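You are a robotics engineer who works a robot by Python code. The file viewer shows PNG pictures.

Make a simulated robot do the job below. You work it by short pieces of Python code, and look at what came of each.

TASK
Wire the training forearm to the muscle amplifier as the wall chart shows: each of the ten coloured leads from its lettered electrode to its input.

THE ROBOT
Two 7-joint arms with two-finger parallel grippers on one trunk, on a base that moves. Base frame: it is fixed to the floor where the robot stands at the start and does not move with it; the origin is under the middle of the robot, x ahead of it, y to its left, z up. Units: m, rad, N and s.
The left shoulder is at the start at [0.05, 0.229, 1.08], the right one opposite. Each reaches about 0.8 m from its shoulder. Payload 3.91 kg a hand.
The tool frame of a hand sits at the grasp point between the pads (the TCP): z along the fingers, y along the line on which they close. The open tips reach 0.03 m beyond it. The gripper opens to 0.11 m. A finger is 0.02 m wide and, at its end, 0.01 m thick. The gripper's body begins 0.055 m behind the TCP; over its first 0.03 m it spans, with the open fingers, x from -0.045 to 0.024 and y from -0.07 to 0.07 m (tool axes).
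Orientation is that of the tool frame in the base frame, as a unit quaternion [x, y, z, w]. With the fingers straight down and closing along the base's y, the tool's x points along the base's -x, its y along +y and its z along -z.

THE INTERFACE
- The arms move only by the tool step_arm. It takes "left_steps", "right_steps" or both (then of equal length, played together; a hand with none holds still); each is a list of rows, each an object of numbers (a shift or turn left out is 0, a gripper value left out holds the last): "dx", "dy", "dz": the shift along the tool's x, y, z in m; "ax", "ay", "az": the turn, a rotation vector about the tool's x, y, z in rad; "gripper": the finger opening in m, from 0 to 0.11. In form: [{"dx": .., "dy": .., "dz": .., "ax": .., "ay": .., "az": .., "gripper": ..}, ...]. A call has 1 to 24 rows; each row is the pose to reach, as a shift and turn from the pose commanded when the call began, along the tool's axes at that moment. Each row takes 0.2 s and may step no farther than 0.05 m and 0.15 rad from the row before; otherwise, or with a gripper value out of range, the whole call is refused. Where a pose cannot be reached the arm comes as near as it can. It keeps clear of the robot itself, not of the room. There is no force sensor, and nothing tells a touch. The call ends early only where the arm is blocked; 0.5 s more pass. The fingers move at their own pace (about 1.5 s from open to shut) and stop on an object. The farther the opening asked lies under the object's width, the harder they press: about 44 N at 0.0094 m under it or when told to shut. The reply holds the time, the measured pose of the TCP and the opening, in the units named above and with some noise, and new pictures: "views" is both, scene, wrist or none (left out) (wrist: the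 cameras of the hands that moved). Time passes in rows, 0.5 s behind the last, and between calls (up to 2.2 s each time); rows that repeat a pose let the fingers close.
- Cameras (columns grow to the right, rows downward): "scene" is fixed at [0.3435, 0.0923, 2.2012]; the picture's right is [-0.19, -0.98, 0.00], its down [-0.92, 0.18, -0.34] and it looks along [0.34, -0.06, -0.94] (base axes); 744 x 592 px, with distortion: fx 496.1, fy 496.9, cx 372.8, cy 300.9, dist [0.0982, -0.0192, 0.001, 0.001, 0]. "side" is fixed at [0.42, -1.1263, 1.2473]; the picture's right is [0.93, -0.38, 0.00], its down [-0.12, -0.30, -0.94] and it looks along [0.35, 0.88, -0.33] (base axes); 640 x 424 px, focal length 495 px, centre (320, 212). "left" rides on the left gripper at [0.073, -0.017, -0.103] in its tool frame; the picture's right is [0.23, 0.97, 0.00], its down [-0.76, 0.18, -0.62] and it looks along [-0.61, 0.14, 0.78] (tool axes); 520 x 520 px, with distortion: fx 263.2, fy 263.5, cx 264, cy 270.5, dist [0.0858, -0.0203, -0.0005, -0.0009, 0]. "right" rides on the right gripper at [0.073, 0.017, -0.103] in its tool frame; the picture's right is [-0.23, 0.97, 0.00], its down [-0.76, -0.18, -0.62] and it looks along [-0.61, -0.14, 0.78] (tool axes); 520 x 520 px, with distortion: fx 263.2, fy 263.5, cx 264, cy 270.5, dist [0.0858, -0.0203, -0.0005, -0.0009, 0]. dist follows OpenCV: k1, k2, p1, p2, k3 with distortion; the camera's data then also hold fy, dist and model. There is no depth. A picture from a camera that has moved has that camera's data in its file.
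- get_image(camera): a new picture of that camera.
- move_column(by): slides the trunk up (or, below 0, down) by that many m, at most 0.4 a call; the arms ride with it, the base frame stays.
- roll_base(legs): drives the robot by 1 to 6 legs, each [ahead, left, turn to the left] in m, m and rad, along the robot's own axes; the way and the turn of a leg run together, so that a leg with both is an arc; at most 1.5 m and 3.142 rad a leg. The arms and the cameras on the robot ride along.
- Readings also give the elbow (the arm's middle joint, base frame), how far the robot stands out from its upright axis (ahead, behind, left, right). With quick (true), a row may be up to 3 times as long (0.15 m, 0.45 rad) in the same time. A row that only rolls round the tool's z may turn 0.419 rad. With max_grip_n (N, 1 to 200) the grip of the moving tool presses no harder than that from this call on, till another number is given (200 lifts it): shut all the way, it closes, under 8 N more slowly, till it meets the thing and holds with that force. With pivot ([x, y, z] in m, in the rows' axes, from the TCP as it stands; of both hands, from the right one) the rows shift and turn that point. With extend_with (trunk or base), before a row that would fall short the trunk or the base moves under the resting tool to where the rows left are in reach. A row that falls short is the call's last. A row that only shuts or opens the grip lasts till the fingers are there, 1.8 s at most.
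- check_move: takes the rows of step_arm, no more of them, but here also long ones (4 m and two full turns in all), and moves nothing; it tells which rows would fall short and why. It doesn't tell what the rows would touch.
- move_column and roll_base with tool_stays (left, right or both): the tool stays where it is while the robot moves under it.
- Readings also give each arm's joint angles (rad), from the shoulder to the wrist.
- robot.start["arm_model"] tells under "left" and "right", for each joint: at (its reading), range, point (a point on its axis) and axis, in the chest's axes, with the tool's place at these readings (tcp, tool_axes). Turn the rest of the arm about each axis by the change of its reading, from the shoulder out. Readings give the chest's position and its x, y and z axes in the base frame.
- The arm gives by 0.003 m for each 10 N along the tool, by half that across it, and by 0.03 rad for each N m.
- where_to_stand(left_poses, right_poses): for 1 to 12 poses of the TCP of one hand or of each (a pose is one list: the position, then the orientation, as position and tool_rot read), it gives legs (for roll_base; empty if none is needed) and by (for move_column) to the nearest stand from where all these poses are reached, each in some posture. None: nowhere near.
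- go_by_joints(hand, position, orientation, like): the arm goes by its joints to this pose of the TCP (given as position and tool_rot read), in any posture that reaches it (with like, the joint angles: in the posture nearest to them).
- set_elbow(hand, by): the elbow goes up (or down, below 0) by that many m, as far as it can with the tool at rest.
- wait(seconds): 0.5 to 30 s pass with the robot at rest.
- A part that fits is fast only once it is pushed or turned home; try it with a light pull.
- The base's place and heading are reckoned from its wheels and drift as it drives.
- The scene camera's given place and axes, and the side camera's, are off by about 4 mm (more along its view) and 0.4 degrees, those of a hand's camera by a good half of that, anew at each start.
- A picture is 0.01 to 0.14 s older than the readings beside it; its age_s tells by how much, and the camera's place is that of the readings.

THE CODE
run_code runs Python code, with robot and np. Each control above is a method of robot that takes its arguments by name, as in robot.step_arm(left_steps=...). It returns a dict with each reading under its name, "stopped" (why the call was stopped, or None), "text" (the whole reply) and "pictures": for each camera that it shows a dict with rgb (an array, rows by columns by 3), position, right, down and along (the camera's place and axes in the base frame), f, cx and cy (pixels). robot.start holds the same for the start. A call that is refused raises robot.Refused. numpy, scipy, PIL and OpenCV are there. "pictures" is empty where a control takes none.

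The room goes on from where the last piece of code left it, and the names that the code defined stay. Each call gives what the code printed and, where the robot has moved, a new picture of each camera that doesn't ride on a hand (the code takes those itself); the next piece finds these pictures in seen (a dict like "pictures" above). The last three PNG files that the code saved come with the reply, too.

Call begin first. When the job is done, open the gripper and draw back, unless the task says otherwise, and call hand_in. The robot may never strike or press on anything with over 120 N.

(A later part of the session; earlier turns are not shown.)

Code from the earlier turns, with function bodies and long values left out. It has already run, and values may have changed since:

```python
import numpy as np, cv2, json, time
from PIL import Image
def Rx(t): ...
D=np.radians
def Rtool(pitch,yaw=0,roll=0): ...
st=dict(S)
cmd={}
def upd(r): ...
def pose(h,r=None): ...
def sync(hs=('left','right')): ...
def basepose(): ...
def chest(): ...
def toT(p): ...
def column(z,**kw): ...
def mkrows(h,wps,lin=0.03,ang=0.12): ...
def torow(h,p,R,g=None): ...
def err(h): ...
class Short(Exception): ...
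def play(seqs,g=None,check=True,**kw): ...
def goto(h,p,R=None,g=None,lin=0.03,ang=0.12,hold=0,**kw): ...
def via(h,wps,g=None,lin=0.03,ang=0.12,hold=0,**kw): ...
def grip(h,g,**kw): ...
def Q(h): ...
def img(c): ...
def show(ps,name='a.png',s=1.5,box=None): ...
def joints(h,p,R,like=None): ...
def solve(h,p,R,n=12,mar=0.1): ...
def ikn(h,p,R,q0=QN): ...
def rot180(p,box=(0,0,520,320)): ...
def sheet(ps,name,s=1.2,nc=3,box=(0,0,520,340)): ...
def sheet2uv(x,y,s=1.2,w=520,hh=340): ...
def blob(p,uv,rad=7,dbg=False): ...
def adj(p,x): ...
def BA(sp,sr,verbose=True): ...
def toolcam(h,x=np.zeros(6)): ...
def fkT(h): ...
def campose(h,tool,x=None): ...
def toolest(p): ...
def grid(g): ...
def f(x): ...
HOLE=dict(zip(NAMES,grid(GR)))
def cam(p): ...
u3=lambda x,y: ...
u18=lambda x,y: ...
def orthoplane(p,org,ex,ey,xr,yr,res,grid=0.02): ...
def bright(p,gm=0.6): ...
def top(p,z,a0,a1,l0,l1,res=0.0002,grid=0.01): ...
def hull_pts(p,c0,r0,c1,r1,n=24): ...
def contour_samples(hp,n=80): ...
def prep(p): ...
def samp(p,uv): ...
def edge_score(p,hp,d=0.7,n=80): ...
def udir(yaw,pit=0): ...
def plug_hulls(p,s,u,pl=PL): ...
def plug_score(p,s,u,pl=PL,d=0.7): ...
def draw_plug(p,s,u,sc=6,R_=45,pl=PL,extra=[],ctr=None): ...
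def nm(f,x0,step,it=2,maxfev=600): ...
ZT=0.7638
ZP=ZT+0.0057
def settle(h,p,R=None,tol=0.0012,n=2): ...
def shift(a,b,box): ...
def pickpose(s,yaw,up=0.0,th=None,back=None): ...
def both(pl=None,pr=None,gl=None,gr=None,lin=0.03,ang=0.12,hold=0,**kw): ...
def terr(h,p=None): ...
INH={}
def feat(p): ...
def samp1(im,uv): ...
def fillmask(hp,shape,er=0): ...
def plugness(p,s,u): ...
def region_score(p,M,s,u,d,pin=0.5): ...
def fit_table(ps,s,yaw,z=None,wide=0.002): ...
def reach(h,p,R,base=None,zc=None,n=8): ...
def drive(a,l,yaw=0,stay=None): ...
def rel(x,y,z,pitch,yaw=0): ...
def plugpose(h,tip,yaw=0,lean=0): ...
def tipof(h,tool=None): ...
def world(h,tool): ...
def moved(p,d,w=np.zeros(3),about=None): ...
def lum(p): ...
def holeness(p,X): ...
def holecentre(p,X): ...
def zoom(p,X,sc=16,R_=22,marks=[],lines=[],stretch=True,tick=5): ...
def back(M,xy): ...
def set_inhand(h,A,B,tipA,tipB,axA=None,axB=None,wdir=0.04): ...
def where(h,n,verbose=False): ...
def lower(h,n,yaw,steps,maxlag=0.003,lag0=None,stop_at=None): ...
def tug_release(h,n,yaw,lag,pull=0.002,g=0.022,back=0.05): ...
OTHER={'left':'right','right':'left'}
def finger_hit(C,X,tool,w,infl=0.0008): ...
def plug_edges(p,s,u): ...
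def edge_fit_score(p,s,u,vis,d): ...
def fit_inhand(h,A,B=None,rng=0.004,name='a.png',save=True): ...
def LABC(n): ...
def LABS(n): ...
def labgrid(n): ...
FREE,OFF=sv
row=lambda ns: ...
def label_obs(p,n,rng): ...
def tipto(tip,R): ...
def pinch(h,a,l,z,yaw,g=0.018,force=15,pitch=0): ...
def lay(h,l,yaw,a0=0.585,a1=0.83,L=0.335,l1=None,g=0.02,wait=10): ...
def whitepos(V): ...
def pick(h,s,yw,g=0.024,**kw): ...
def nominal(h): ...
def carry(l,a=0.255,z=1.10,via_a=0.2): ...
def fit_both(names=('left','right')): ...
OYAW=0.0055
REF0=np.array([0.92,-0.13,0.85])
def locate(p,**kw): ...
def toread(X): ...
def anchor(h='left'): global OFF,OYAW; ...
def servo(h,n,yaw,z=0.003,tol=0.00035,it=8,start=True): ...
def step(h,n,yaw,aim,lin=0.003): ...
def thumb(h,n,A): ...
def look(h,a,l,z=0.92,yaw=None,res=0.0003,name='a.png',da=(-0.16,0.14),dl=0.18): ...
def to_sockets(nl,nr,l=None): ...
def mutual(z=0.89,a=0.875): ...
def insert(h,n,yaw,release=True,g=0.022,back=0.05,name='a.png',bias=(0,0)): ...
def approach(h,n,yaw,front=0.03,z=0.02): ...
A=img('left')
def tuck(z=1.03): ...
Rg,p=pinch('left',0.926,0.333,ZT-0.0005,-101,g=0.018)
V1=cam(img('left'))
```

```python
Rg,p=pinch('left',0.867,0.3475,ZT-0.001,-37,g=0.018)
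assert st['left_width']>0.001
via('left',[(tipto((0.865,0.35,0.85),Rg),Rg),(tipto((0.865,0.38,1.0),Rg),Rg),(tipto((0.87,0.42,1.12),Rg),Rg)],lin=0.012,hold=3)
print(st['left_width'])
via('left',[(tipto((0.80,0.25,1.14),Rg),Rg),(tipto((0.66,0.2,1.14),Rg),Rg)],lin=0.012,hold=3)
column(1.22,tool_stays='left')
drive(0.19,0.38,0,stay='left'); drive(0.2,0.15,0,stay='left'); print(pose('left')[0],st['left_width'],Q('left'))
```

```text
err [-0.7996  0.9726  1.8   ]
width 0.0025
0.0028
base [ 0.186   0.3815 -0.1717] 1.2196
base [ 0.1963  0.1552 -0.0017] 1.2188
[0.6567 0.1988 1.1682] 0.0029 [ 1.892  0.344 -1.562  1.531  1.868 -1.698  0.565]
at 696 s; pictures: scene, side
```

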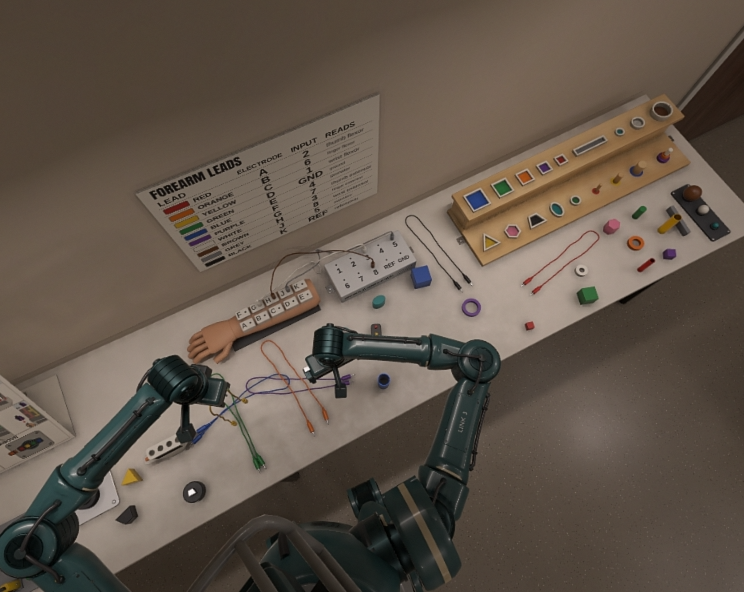

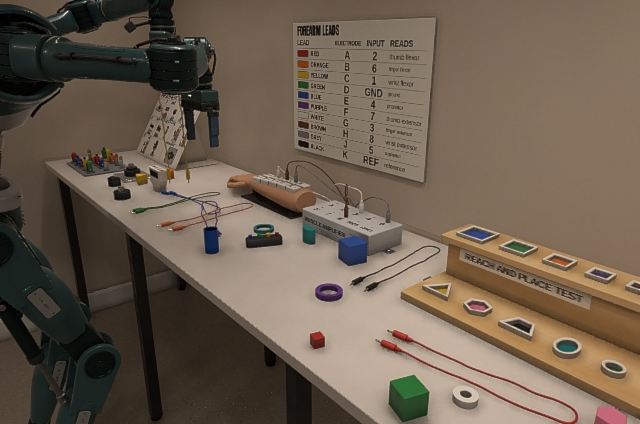

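```python
drive(0.2,-0.08,0,stay='left'); drive(0.25,-0.08,0,stay='left')
lay('left',0.14,-75,a0=0.575,a1=0.825,L=0.315)
both(((0.62,0.1,1.0),Rtool(-15,0)),((0.62,-0.30,1.0),Rtool(-15,0)),gl=0.11)
drive(0.205,-0.08,0); drive(0.205,0.14,0)
V1=look('left',0.62,0.15)
```

```text
base [ 0.2061 -0.0842 -0.0027] 1.2171
base [ 0.25   -0.0804  0.0023] 1.2172
base [ 0.2059 -0.0813  0.0043] 1.2231
base [ 0.2003  0.1455 -0.0057] 1.225
at 732 s; pictures: scene, side, a.png
```

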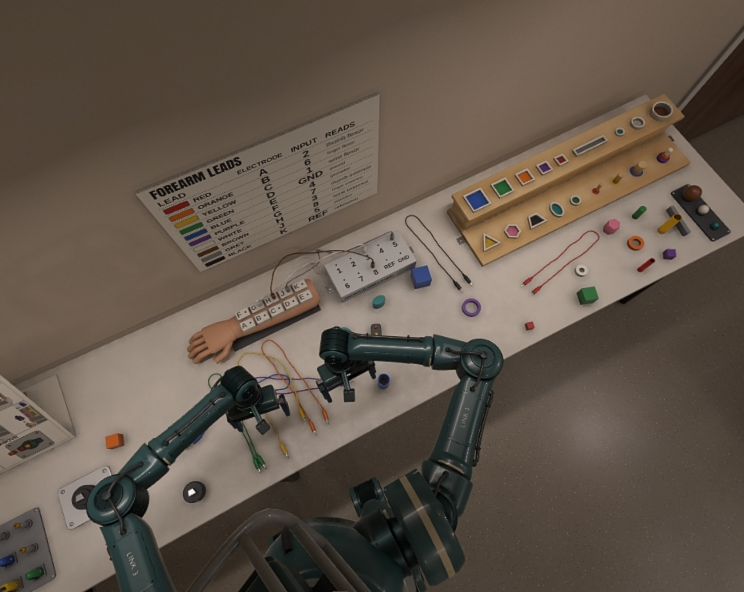

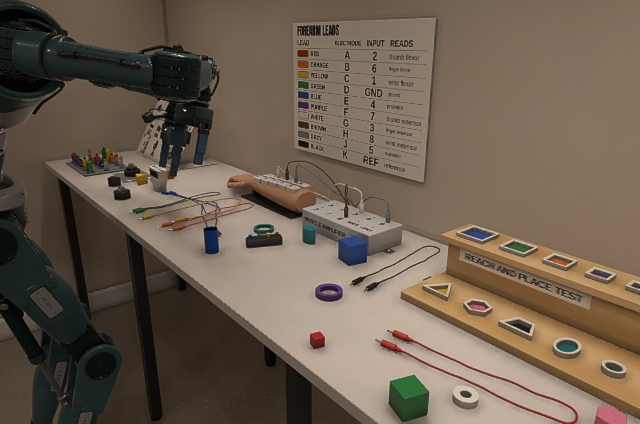

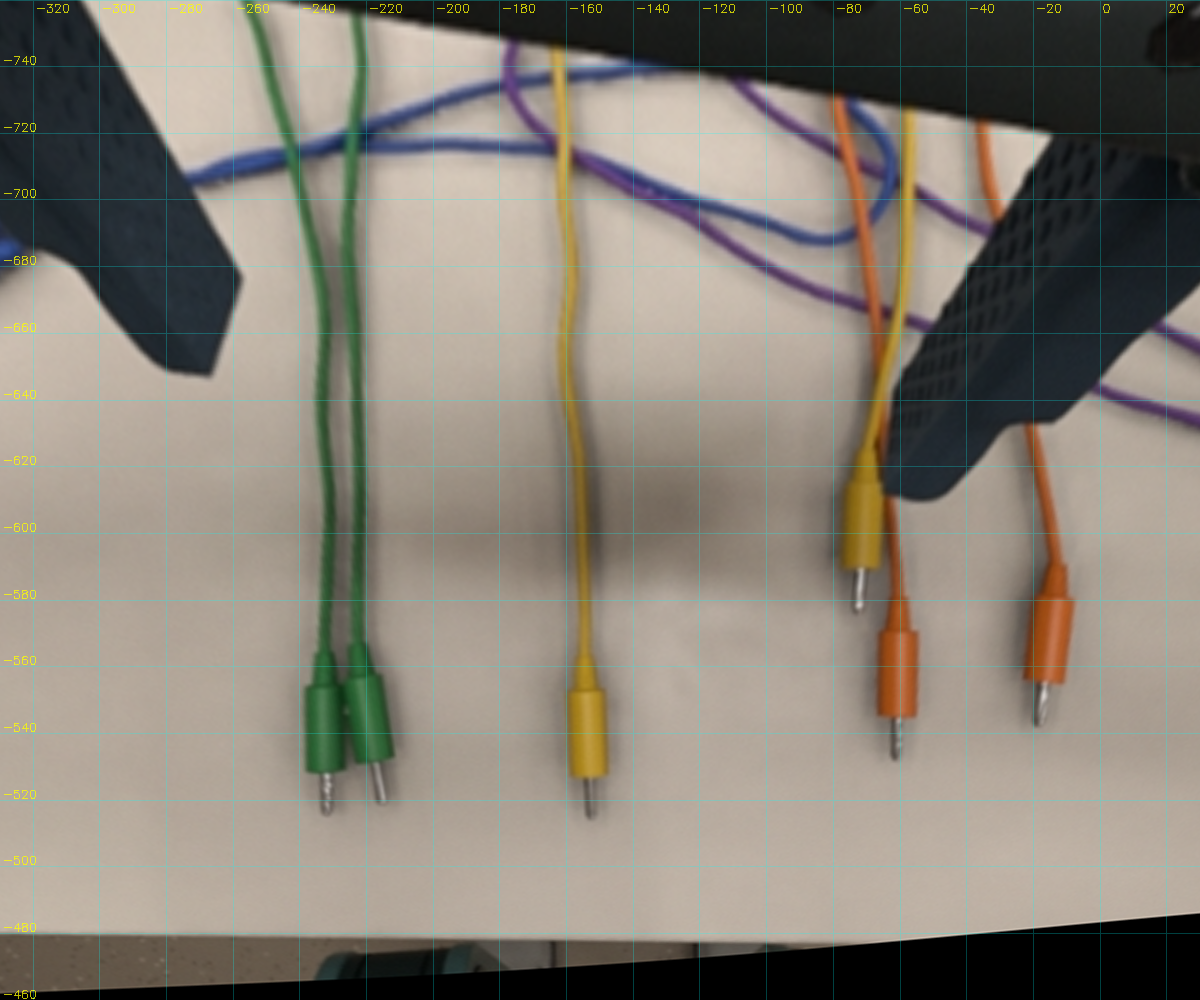

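```python
def shiftplug(h,s,yw,s2,yw2,g=0.02,up=0.0036,th=10):
    grip(h,g)
    goto(h,*pickpose(s,yw,0.03,th=th,back=0.022),g=g,hold=1)
    v=cam(img(h)); s1,y1,sc=fit_table([v],s,yw); print('fit',s1,np.degrees(y1),sc)
    if np.linalg.norm(s1[:2]-np.array(s[:2]))<0.006 and sc>0.5: s=s1[:2]-(v['tool'][0]-cmd[h][0])[:2]
    goto(h,*pickpose(s,yw,up,th=th,back=0.022),lin=0.008,hold=1); A1=img(h)
    grip(h,0.0,max_grip_n=20); print('w',st[h+'_width'])
    goto(h,*pickpose(s,yw,0.025,th=th,back=0.022),lin=0.01)
    goto(h,*pickpose(s2,yw2,0.025,th=th,back=0.022),lin=0.015)
    goto(h,*pickpose(s2,yw2,up-0.0008,th=th,back=0.022),lin=0.008,hold=2)
    grip(h,g)
    goto(h,*pickpose(s2,yw2,0.05,th=th,back=0.022),lin=0.02); return A1
goto('right',(0.60,-0.17,1.0),Rtool(-15,0))
v=pick('left',(0.527,0.153),D(181),name='c.png')
via('left',[((0.62,0.2,0.87),Rtool(-35,0)),((0.74,0.33,0.93),Rtool(0,0))],lin=0.02)
goto('right',(0.60,0.08,0.87),Rtool(-20,10),g=0.08,hold=1); V1=cam(img('right'))
show([top(V1,ZP,0.50,0.68,0.0,0.25,res=0.00025,grid=0.01)],'b.png',1)
```

```text
fit1 [0.528  0.1514 0.7695] 183.378005338313 1.308651328086853
fit2 [0.5276 0.1522 0.7695] 183.65778562507717 1.3508939743041992 e [-0.0002  0.0003 -0.001 ]
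  up -0.0018 err [1.4517 0.2531 0.9272] [ 1.2885 -4.017 ]
width 0.0102 0.0101 in hand (array([0.0047, 0.    , 0.0356]), array([0.6428, 0.    , 0.766 ]))
at 751 s; pictures: scene, side, c.png, b.png
```

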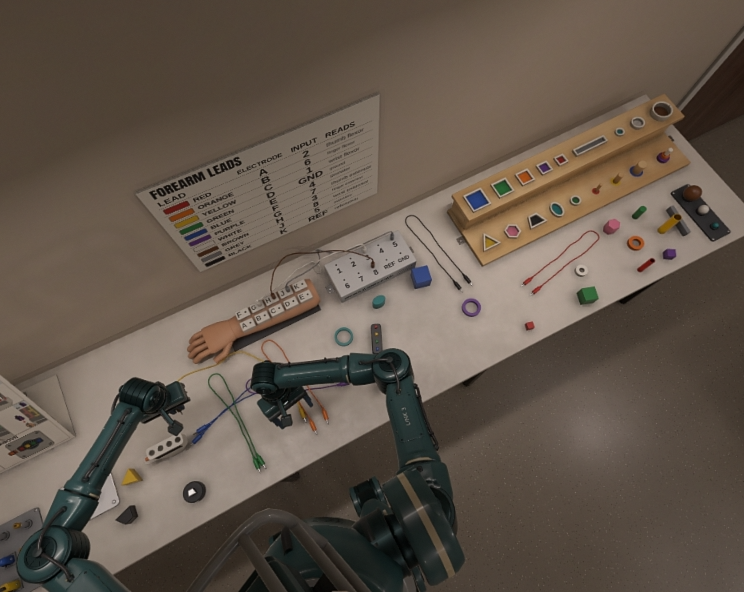

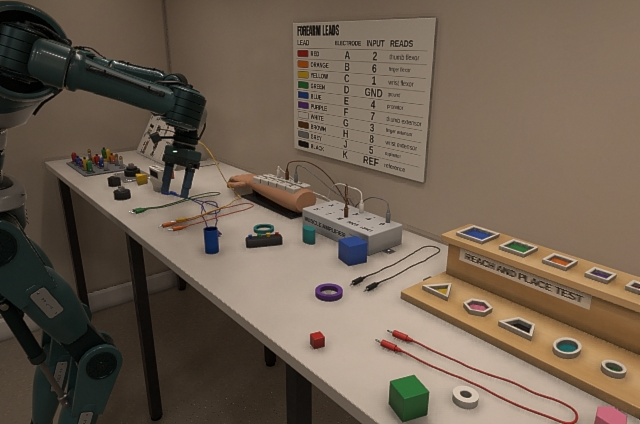

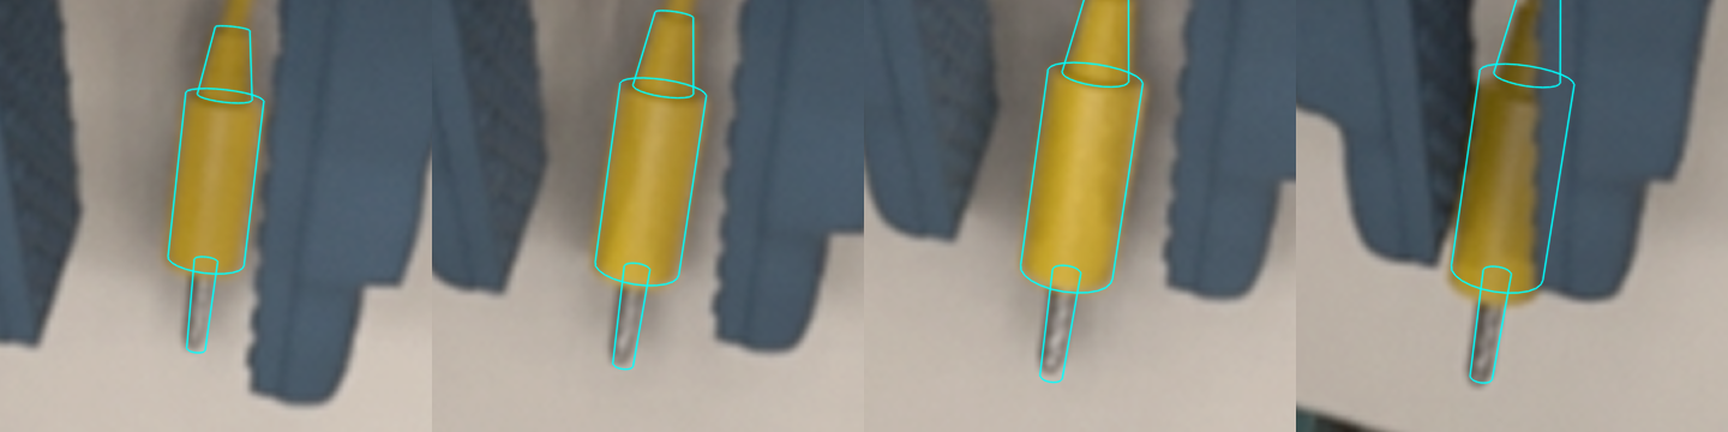

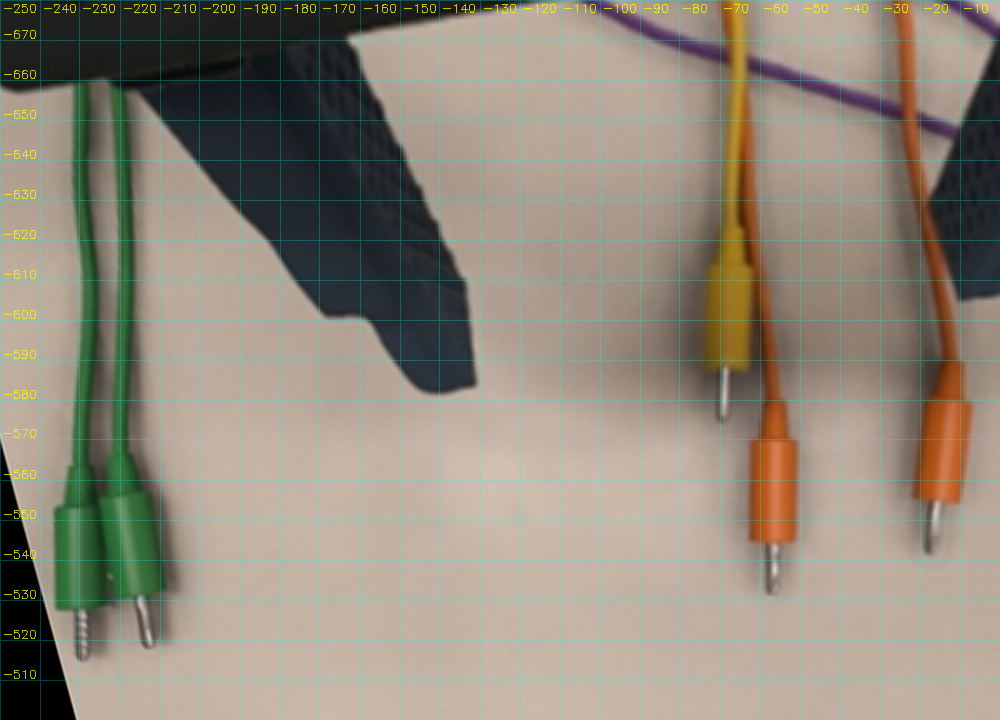

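```python
A1=shiftplug('right',(0.588,0.0685),D(178),(0.545,0.125),D(178))
goto('right',(0.58,0.11,0.87),Rtool(-25,10),g=0.08,hold=1); V1=cam(img('right'))
show([top(V1,ZP,0.48,0.66,0.0,0.25,res=0.00025,grid=0.01)],'b.png',1)
```

```text
fit [0.5884 0.0695 0.7695] 176.00804213098297 1.2660515308380127
w 0.0112
at 763 s; pictures: scene, side, b.png
```

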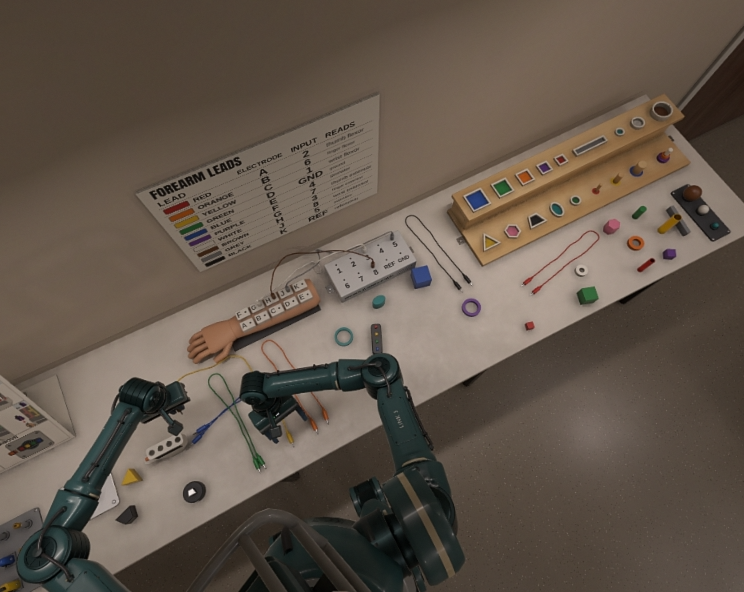

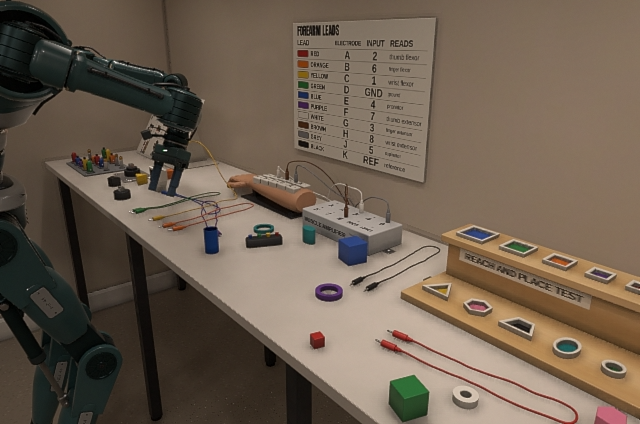

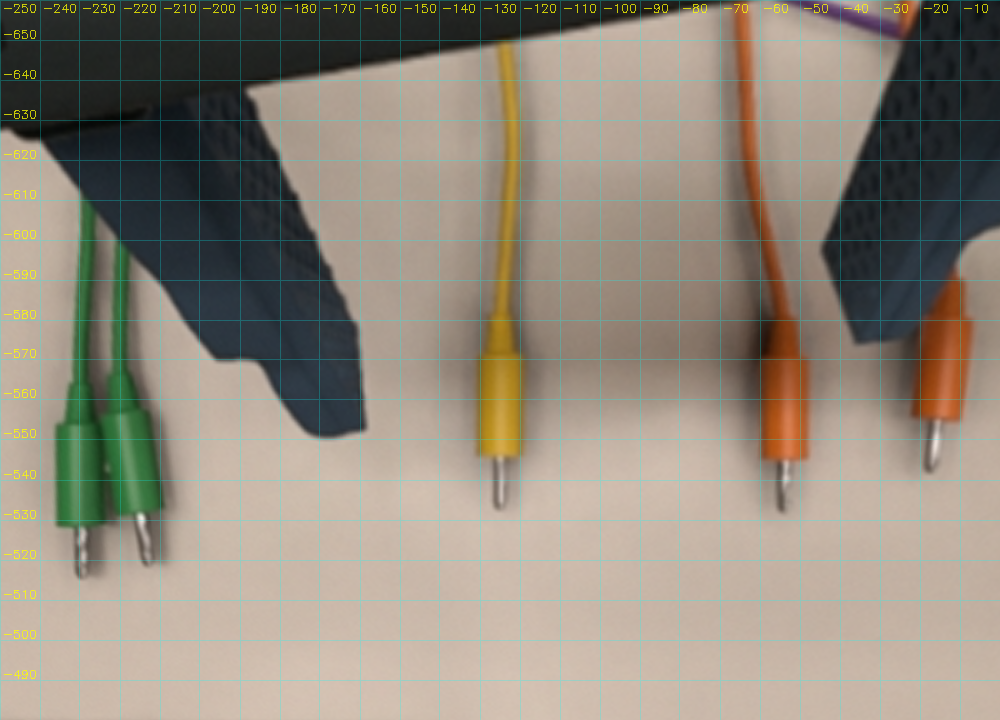

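```python
def to_sockets(ll,lr,l,z1=1.13):
    carry(l,z=z1)
    for h in INH: nominal(h)
    both(plugpose('left',(0.975,ll,z1),0),plugpose('right',(0.975,lr,z1),0),lin=0.02,hold=3)
    both(plugpose('left',(0.99,ll,0.95),0),plugpose('right',(0.99,lr,0.93),0),lin=0.015,hold=1)
def fit_both(names=('left','right')):
    V={h:locate(cam(img(h))) for h in('left','right')}
    ims=[]
    for h in names:
        fit_inhand(h,V[h],V[OTHER[h]],rng=0.005,name='tmp.bmp'); ims.append(np.array(Image.open('tmp.bmp').resize((900,450),Image.LANCZOS)))
        s,u=INH[h]; print('  ',h,'finger clearance %.1f, grip depth %.1f'%(1000*(s-np.array([0.01,0,0.0285]))@u,-1000*np.cross(u,np.array([-0.01,0,0.0285])-s)[1]))
    show(ims,'b.png',1); show([rot180(V['left']),rot180(V['right'])],'a.png',1.7); return V
def mutual(z=0.89,a=0.87,ll=0.0):
    both(plugpose('left',(0.87,ll,0.95),-20),plugpose('right',(0.89,-0.24,0.93),20),lin=0.015)
    both(plugpose('left',(a,-0.075,z),-45),plugpose('right',(a,-0.185,z-0.01),45),lin=0.015,hold=2)
    anchor('left'); return fit_both()
v=pick('right',(0.546,0.125),D(180),back=0.015,name='c.png')
assert 0.0095<st['right_width']<0.0115
goto('right',(0.58,0.08,0.93),Rtool(-15,5),lin=0.02)
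both(((0.72,0.33,1.08),Rtool(20,0)),((0.64,0.03,1.08),Rtool(20,0)),lin=0.02)
to_sockets(0.10,-0.24,l=-0.11)
V=mutual(ll=0.03)
```

```text
fit1 [0.5477 0.1257 0.7695] 180.94382208523763 1.4058239459991455
fit2 [0.5477 0.1266 0.7695] 180.28583539043112 1.4011398553848267 e [ 0.0001  0.0016 -0.0005]
  up -0.002 err [ 0.8694 -0.0222 -0.1262] [-1.2106 -1.9672]
width 0.0105 0.0105 in hand (array([0.004 , 0.    , 0.0348]), array([0.6428, 0.    , 0.766 ]))
base [ 0.2074 -0.118   0.0003] 1.2262
base [ 0.2505 -0.1062  0.0013] 1.2261
  locate left LC LD LE LH LJ LK L1 L6 L7 C D E K 1 6 7 res 0.39 corr [ 2.4  2.   0.8 -1.9  1.8 14.1]
OFF [-0.0043 -0.0116  0.    ] 0.013642647443057224
  locate left LC LD LE LH LJ LK L1 L6 L7 C D E K 1 6 7 res 0.40 corr [-0.5 -0.7  0.8 -1.9  1.8  7.1]
  locate right LE L1 L2 L6 B C D E K 1 2 6 7 res 0.34 corr [ 1.4 -1.4  1.2  2.  -2.3  5.2]
  in hand [ 4.531   0.083  39.1722] angle 40.3 -0.1 tip change [-0.0627  0.0612  1.531 ] score 383
   left finger clearance 4.6, grip depth 4.2
  in hand [ 4.3267 -0.396  39.3379] angle 40.9 -0.2 tip change [ 0.4779 -0.4469  2.3751] score 391
   right finger clearance 4.5, grip depth 3.7
at 794 s; pictures: scene, side, c.png, b.png, a.png
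```

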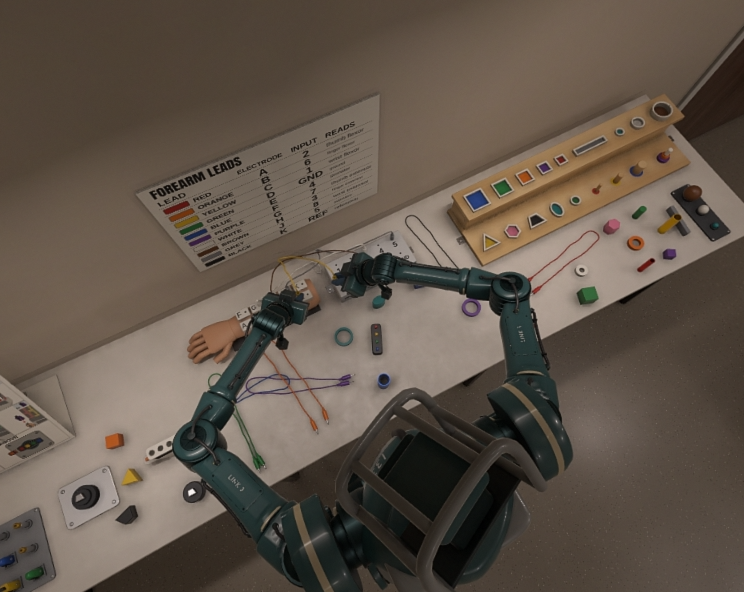

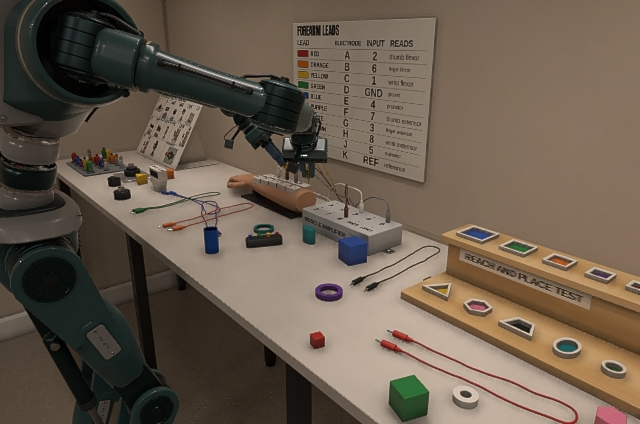

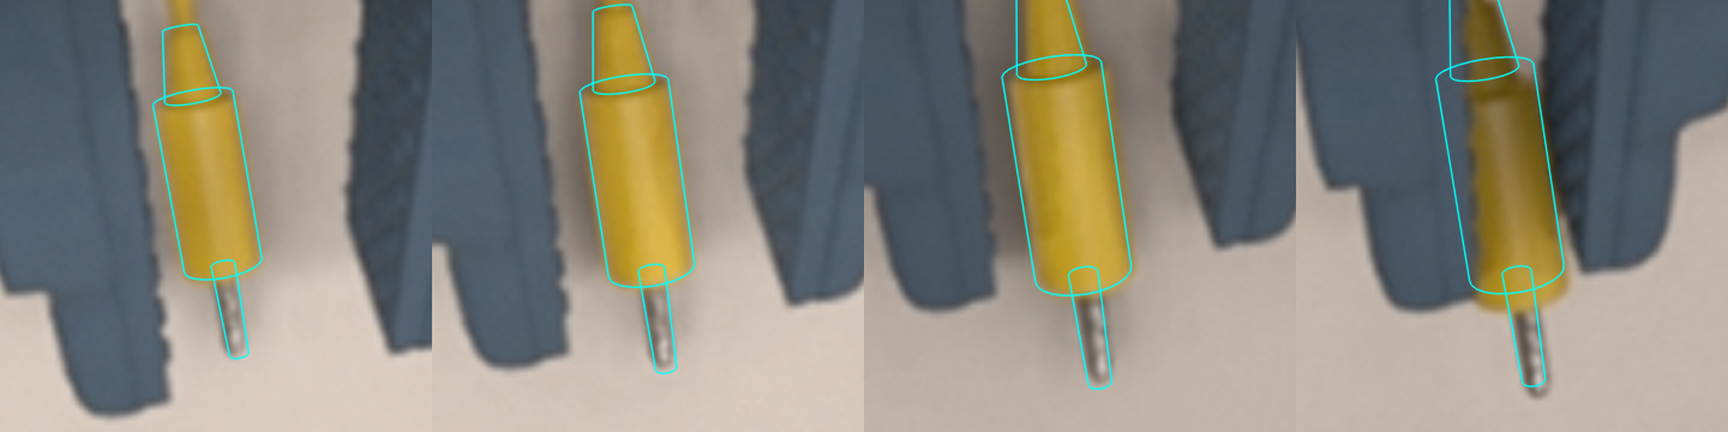

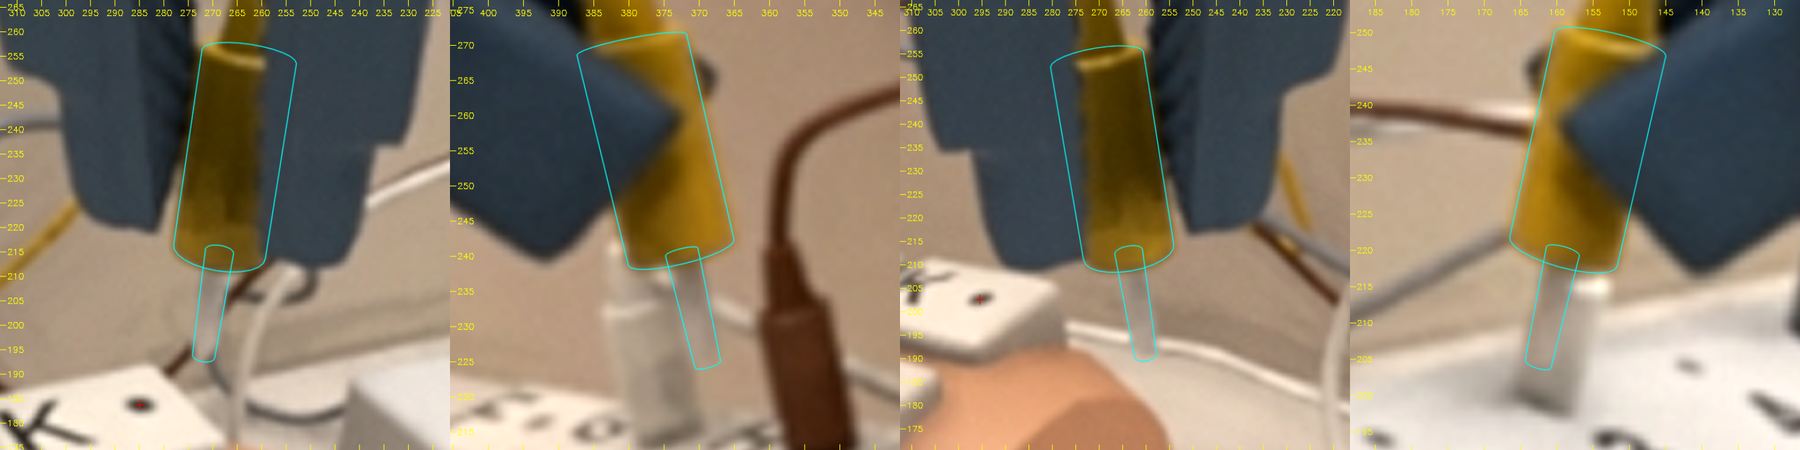

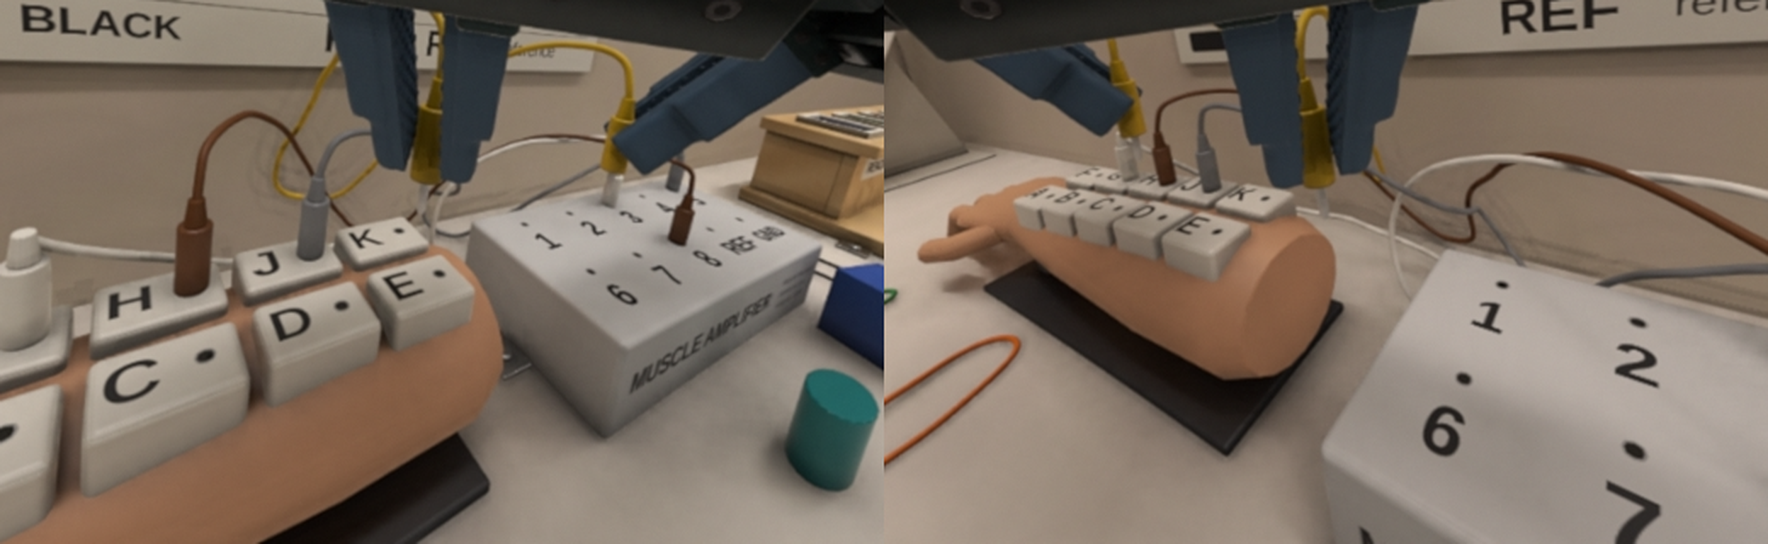

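```python
def anchor(h='left',n=3):
    global OFF,OYAW
    p0=cam(img(h))
    for k in range(n):
        p=locate(dict(p0),rng=0.016 if k==0 else 0.006,sp=0.015,verbose=(k==n-1)); OYAW+=0.7*p['corr'][5]
        OFF=moved(p0,np.zeros(3),np.array([0,0,OYAW]),about=REF0)['tool'][0]-p['tool'][0]; OFF[2]=0
        if abs(p['corr'][5])<0.003 and k>0: break
    print('OFF',OFF,OYAW)
anchor('left'); V=fit_both()
both(plugpose('left',(0.86,0.0,0.90),-10),plugpose('right',(0.88,-0.23,0.90),10),lin=0.015)
p=approach('left','C',-8); show([rot180(p)],'b.png',2)
insert('left','C',-8,name='c.png')
goto('left',(0.76,0.10,0.97),Rtool(30,-10))
p=approach('right','1',0,front=0.04); show([rot180(p)],'b.png',2)
insert('right','1',0)
```

```text
OFF [-0.0048 -0.012   0.    ] 0.020111998227275826
  locate left LC LD LE LH LJ LK L1 L6 L7 C D E K 1 6 7 res 0.39 corr [ 0.  -0.   0.8 -1.8  1.8  0.7]
  locate right LE L1 L2 L6 B C D E K 1 2 6 7 res 0.34 corr [ 0.1 -0.8  1.2  2.2 -2.2 -1. ]
  in hand [ 4.5331  0.1223 39.1927] angle 40.1 -0.1 tip change [-0.0336  0.0344  0.0505] score 387
   left finger clearance 4.7, grip depth 4.2
  in hand [ 4.314  -0.3837 39.356 ] angle 40.8 -0.4 tip change [-0.0204 -0.0246  0.0245] score 407
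   right finger clearance 4.5, grip depth 3.7
  hover [ 0.2202 -0.3883  4.6594] 17
  hover [-0.1798 -0.89    4.6052] 16
  hover [ 0.1298 -0.0995  3.5289] 16
  down [-0.6289  0.5793  2.2439] lag [-0.6289  0.5793  1.0439]
  down [ 0.3039 -0.1853 -0.692 ] lag [ 0.3039 -0.1853 -0.092 ]
  down [ 0.0155 -0.2452 -2.1644] lag [ 0.0155 -0.2452 -0.1644]
  down [-0.0303 -0.1621 -2.6639] lag [-0.0303 -0.1621  0.5361]
  push (depth/lag) -6.6/0.9 -8.0/2.5 -9.2/4.3 -9.8/5.2 -10.1/6.4 -13.2/4.8 -13.9/5.6 -14.2/6.8 side [ 0.0838 -0.1395]
  pulled: tip [  0.0563  -0.1537 -14.1922] lag [ 0.0714 -0.0726 -2.0108]
  hover [-0.1635  0.2976  5.326 ] 8
  hover [0.1752 0.119  3.574 ] 7
  hover [ 0.2674 -0.6207  3.2326] 8
  down [ 0.7717 -1.3613  1.0071] lag [ 0.7717 -1.3613 -0.1929]
  down [ 0.9858 -0.335  -1.0572] lag [ 0.9858 -0.335  -0.4572]
  down [ 0.2817 -0.1419 -1.8975] lag [ 0.2817 -0.1419  0.1025]
  down [ 0.6475 -0.2541 -2.5508] lag [ 0.6475 -0.2541  0.6492]
  down [ 0.653 -0.24  -3.238] lag [ 0.653 -0.24   0.962]
  push (depth/lag) -6.6/0.9 -8.4/2.1 -9.0/4.5 -9.7/5.3 -10.4/6.1 -14.0/4.0 -14.5/5.0 -14.4/6.6 side [ 0.6508 -0.1535]
  pulled: tip [  0.6142  -0.1694 -14.4951] lag [ 0.2877 -0.0494 -2.0676]
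at 825 s; pictures: scene, side, c.png, b.png, a.png
```

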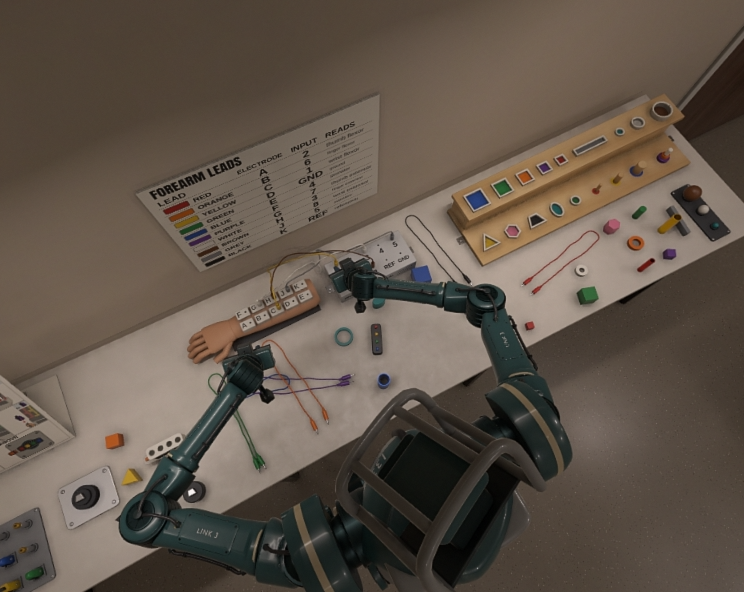

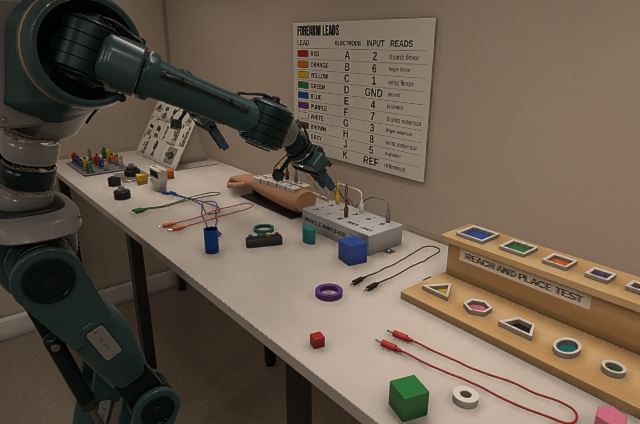

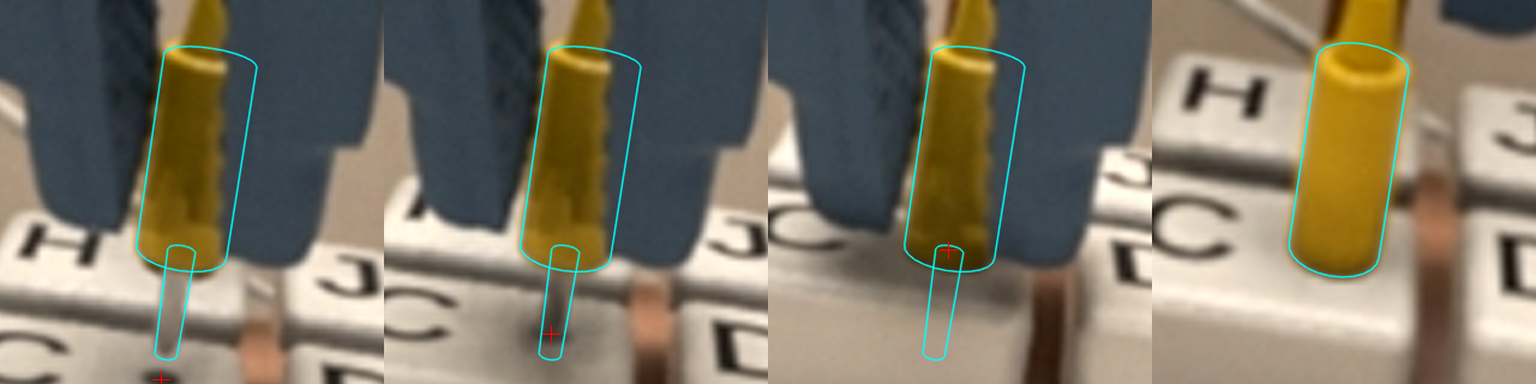

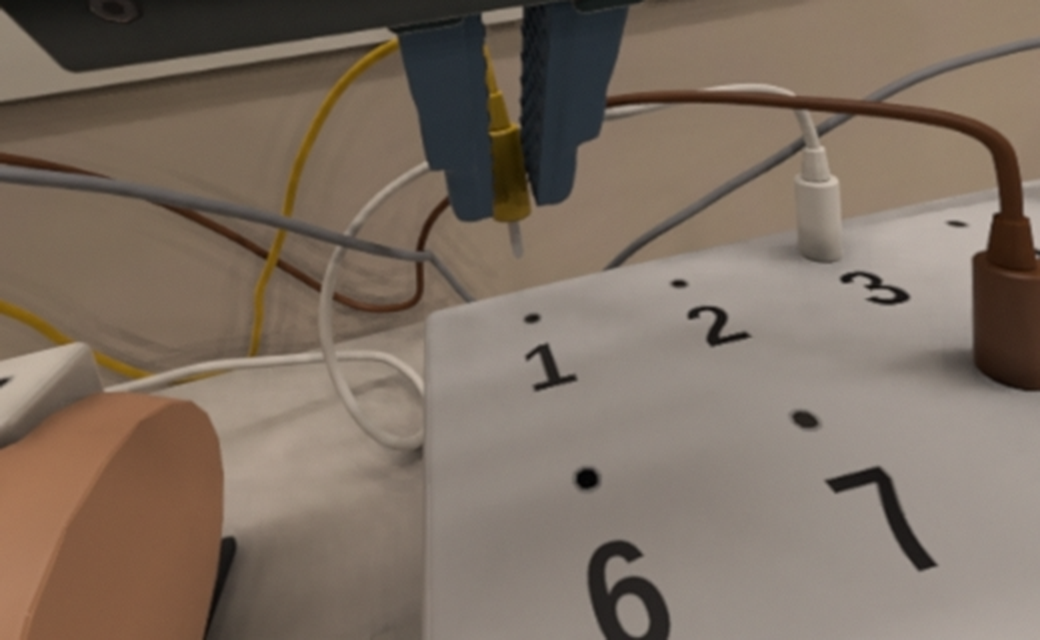

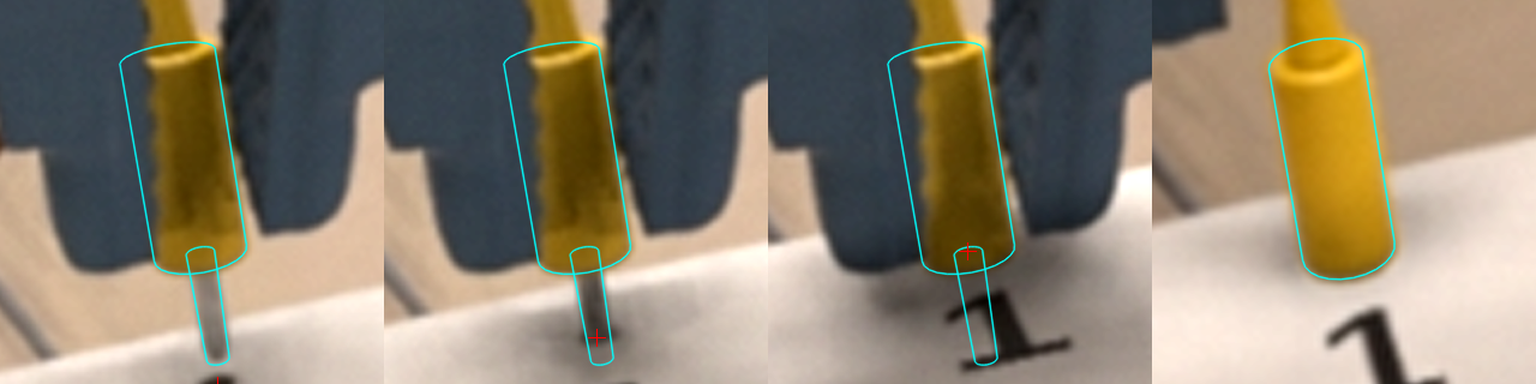

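```python
BIAS={'left':(0.0001,-0.0001),'right':(0.0005,-0.0001)}
both(((0.62,0.1,1.0),Rtool(-15,0)),((0.62,-0.32,1.0),Rtool(-15,0)),gl=0.11,gr=0.11)
drive(0.22,0.03,0)
V1=look('left',0.63,0.06)
```

```text
base [0.2164 0.0257 0.0003] 1.2325
at 832 s; pictures: scene, side, a.png
```

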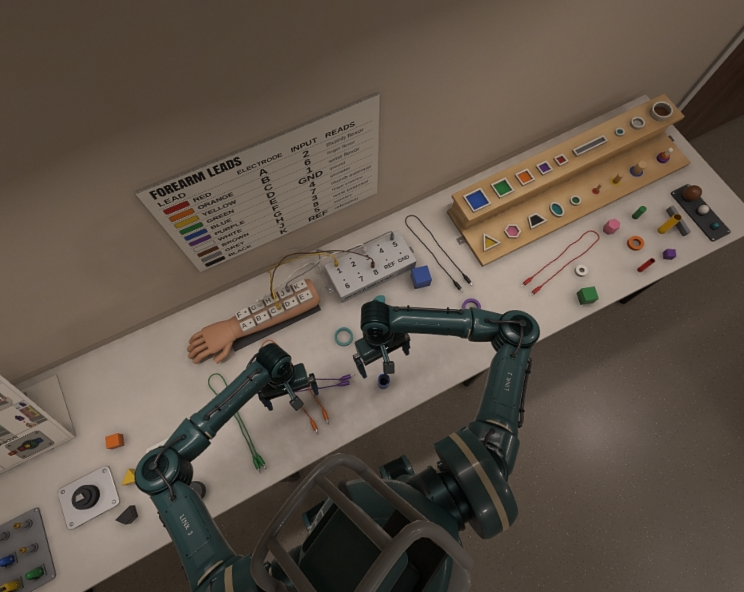

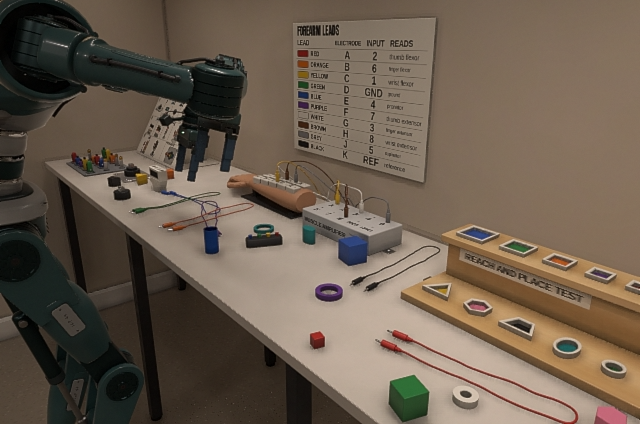

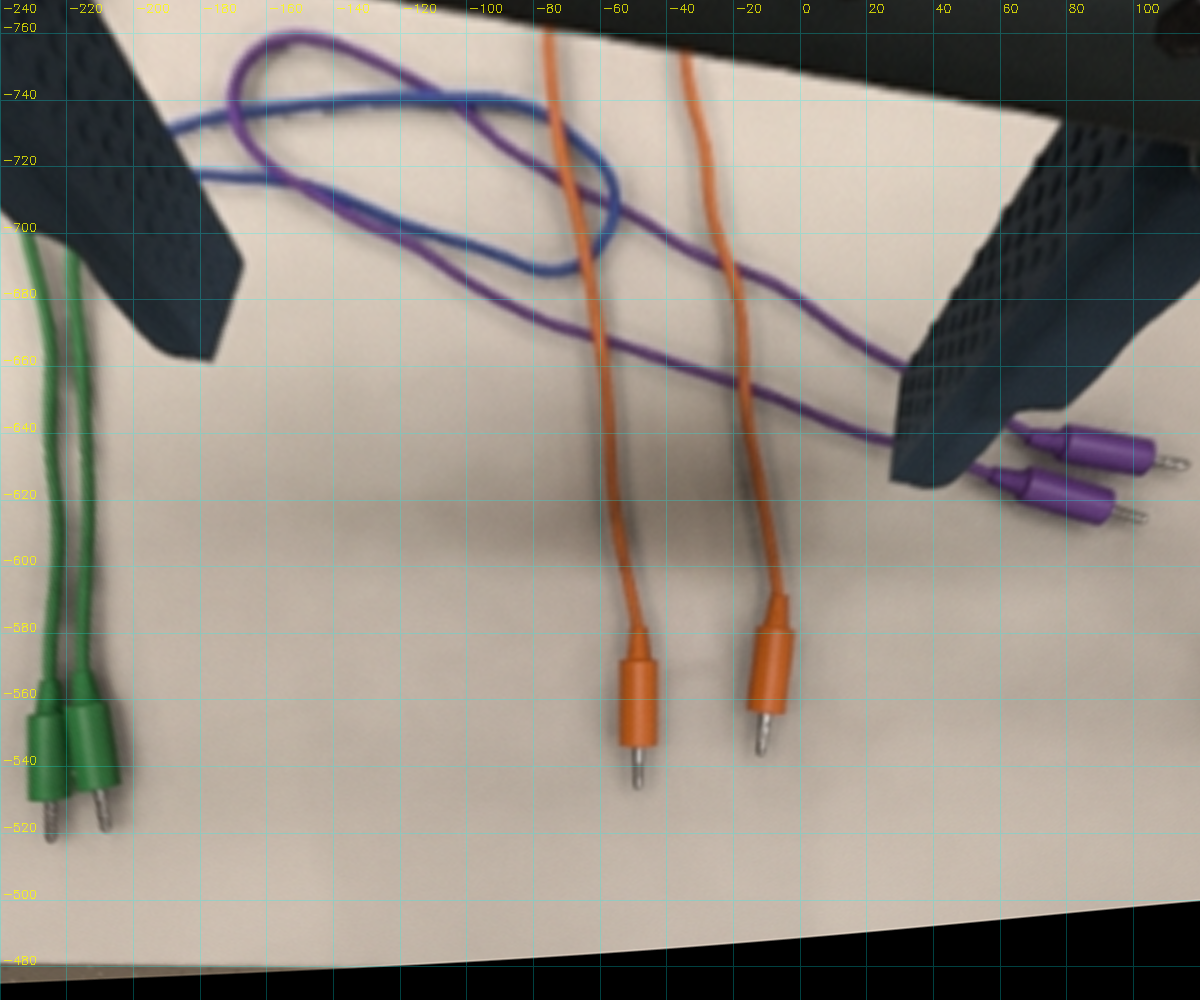

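```python
goto('right',(0.60,-0.26,1.0),Rtool(-15,0))
v=pick('left',(0.5465,0.0485),D(180),name='c.png',g=0.023)
via('left',[((0.62,0.1,0.87),Rtool(-35,0)),((0.73,0.24,0.93),Rtool(0,0))],lin=0.02)
goto('right',(0.59,0.01,0.87),Rtool(-25,10),g=0.08,hold=1); V1=cam(img('right'))
show([top(V1,ZP,0.49,0.67,-0.1,0.15,res=0.00025,grid=0.01)],'b.png',1)
```

```text
fit1 [0.5463 0.0487 0.7695] 180.87997047507073 1.3903611898422241
fit2 [0.5468 0.0489 0.7695] 180.03328587726142 1.3632546663284302 e [-0.0001 -0.001   0.0007]
  up -0.0018 err [-0.0575 -1.429  -0.0785] [ 2.1238 -1.9092]
width 0.0101 0.0101 in hand (array([0.0047, 0.    , 0.0356]), array([ 0.6428, -0.    ,  0.766 ]))
at 847 s; pictures: scene, side, c.png, b.png
```

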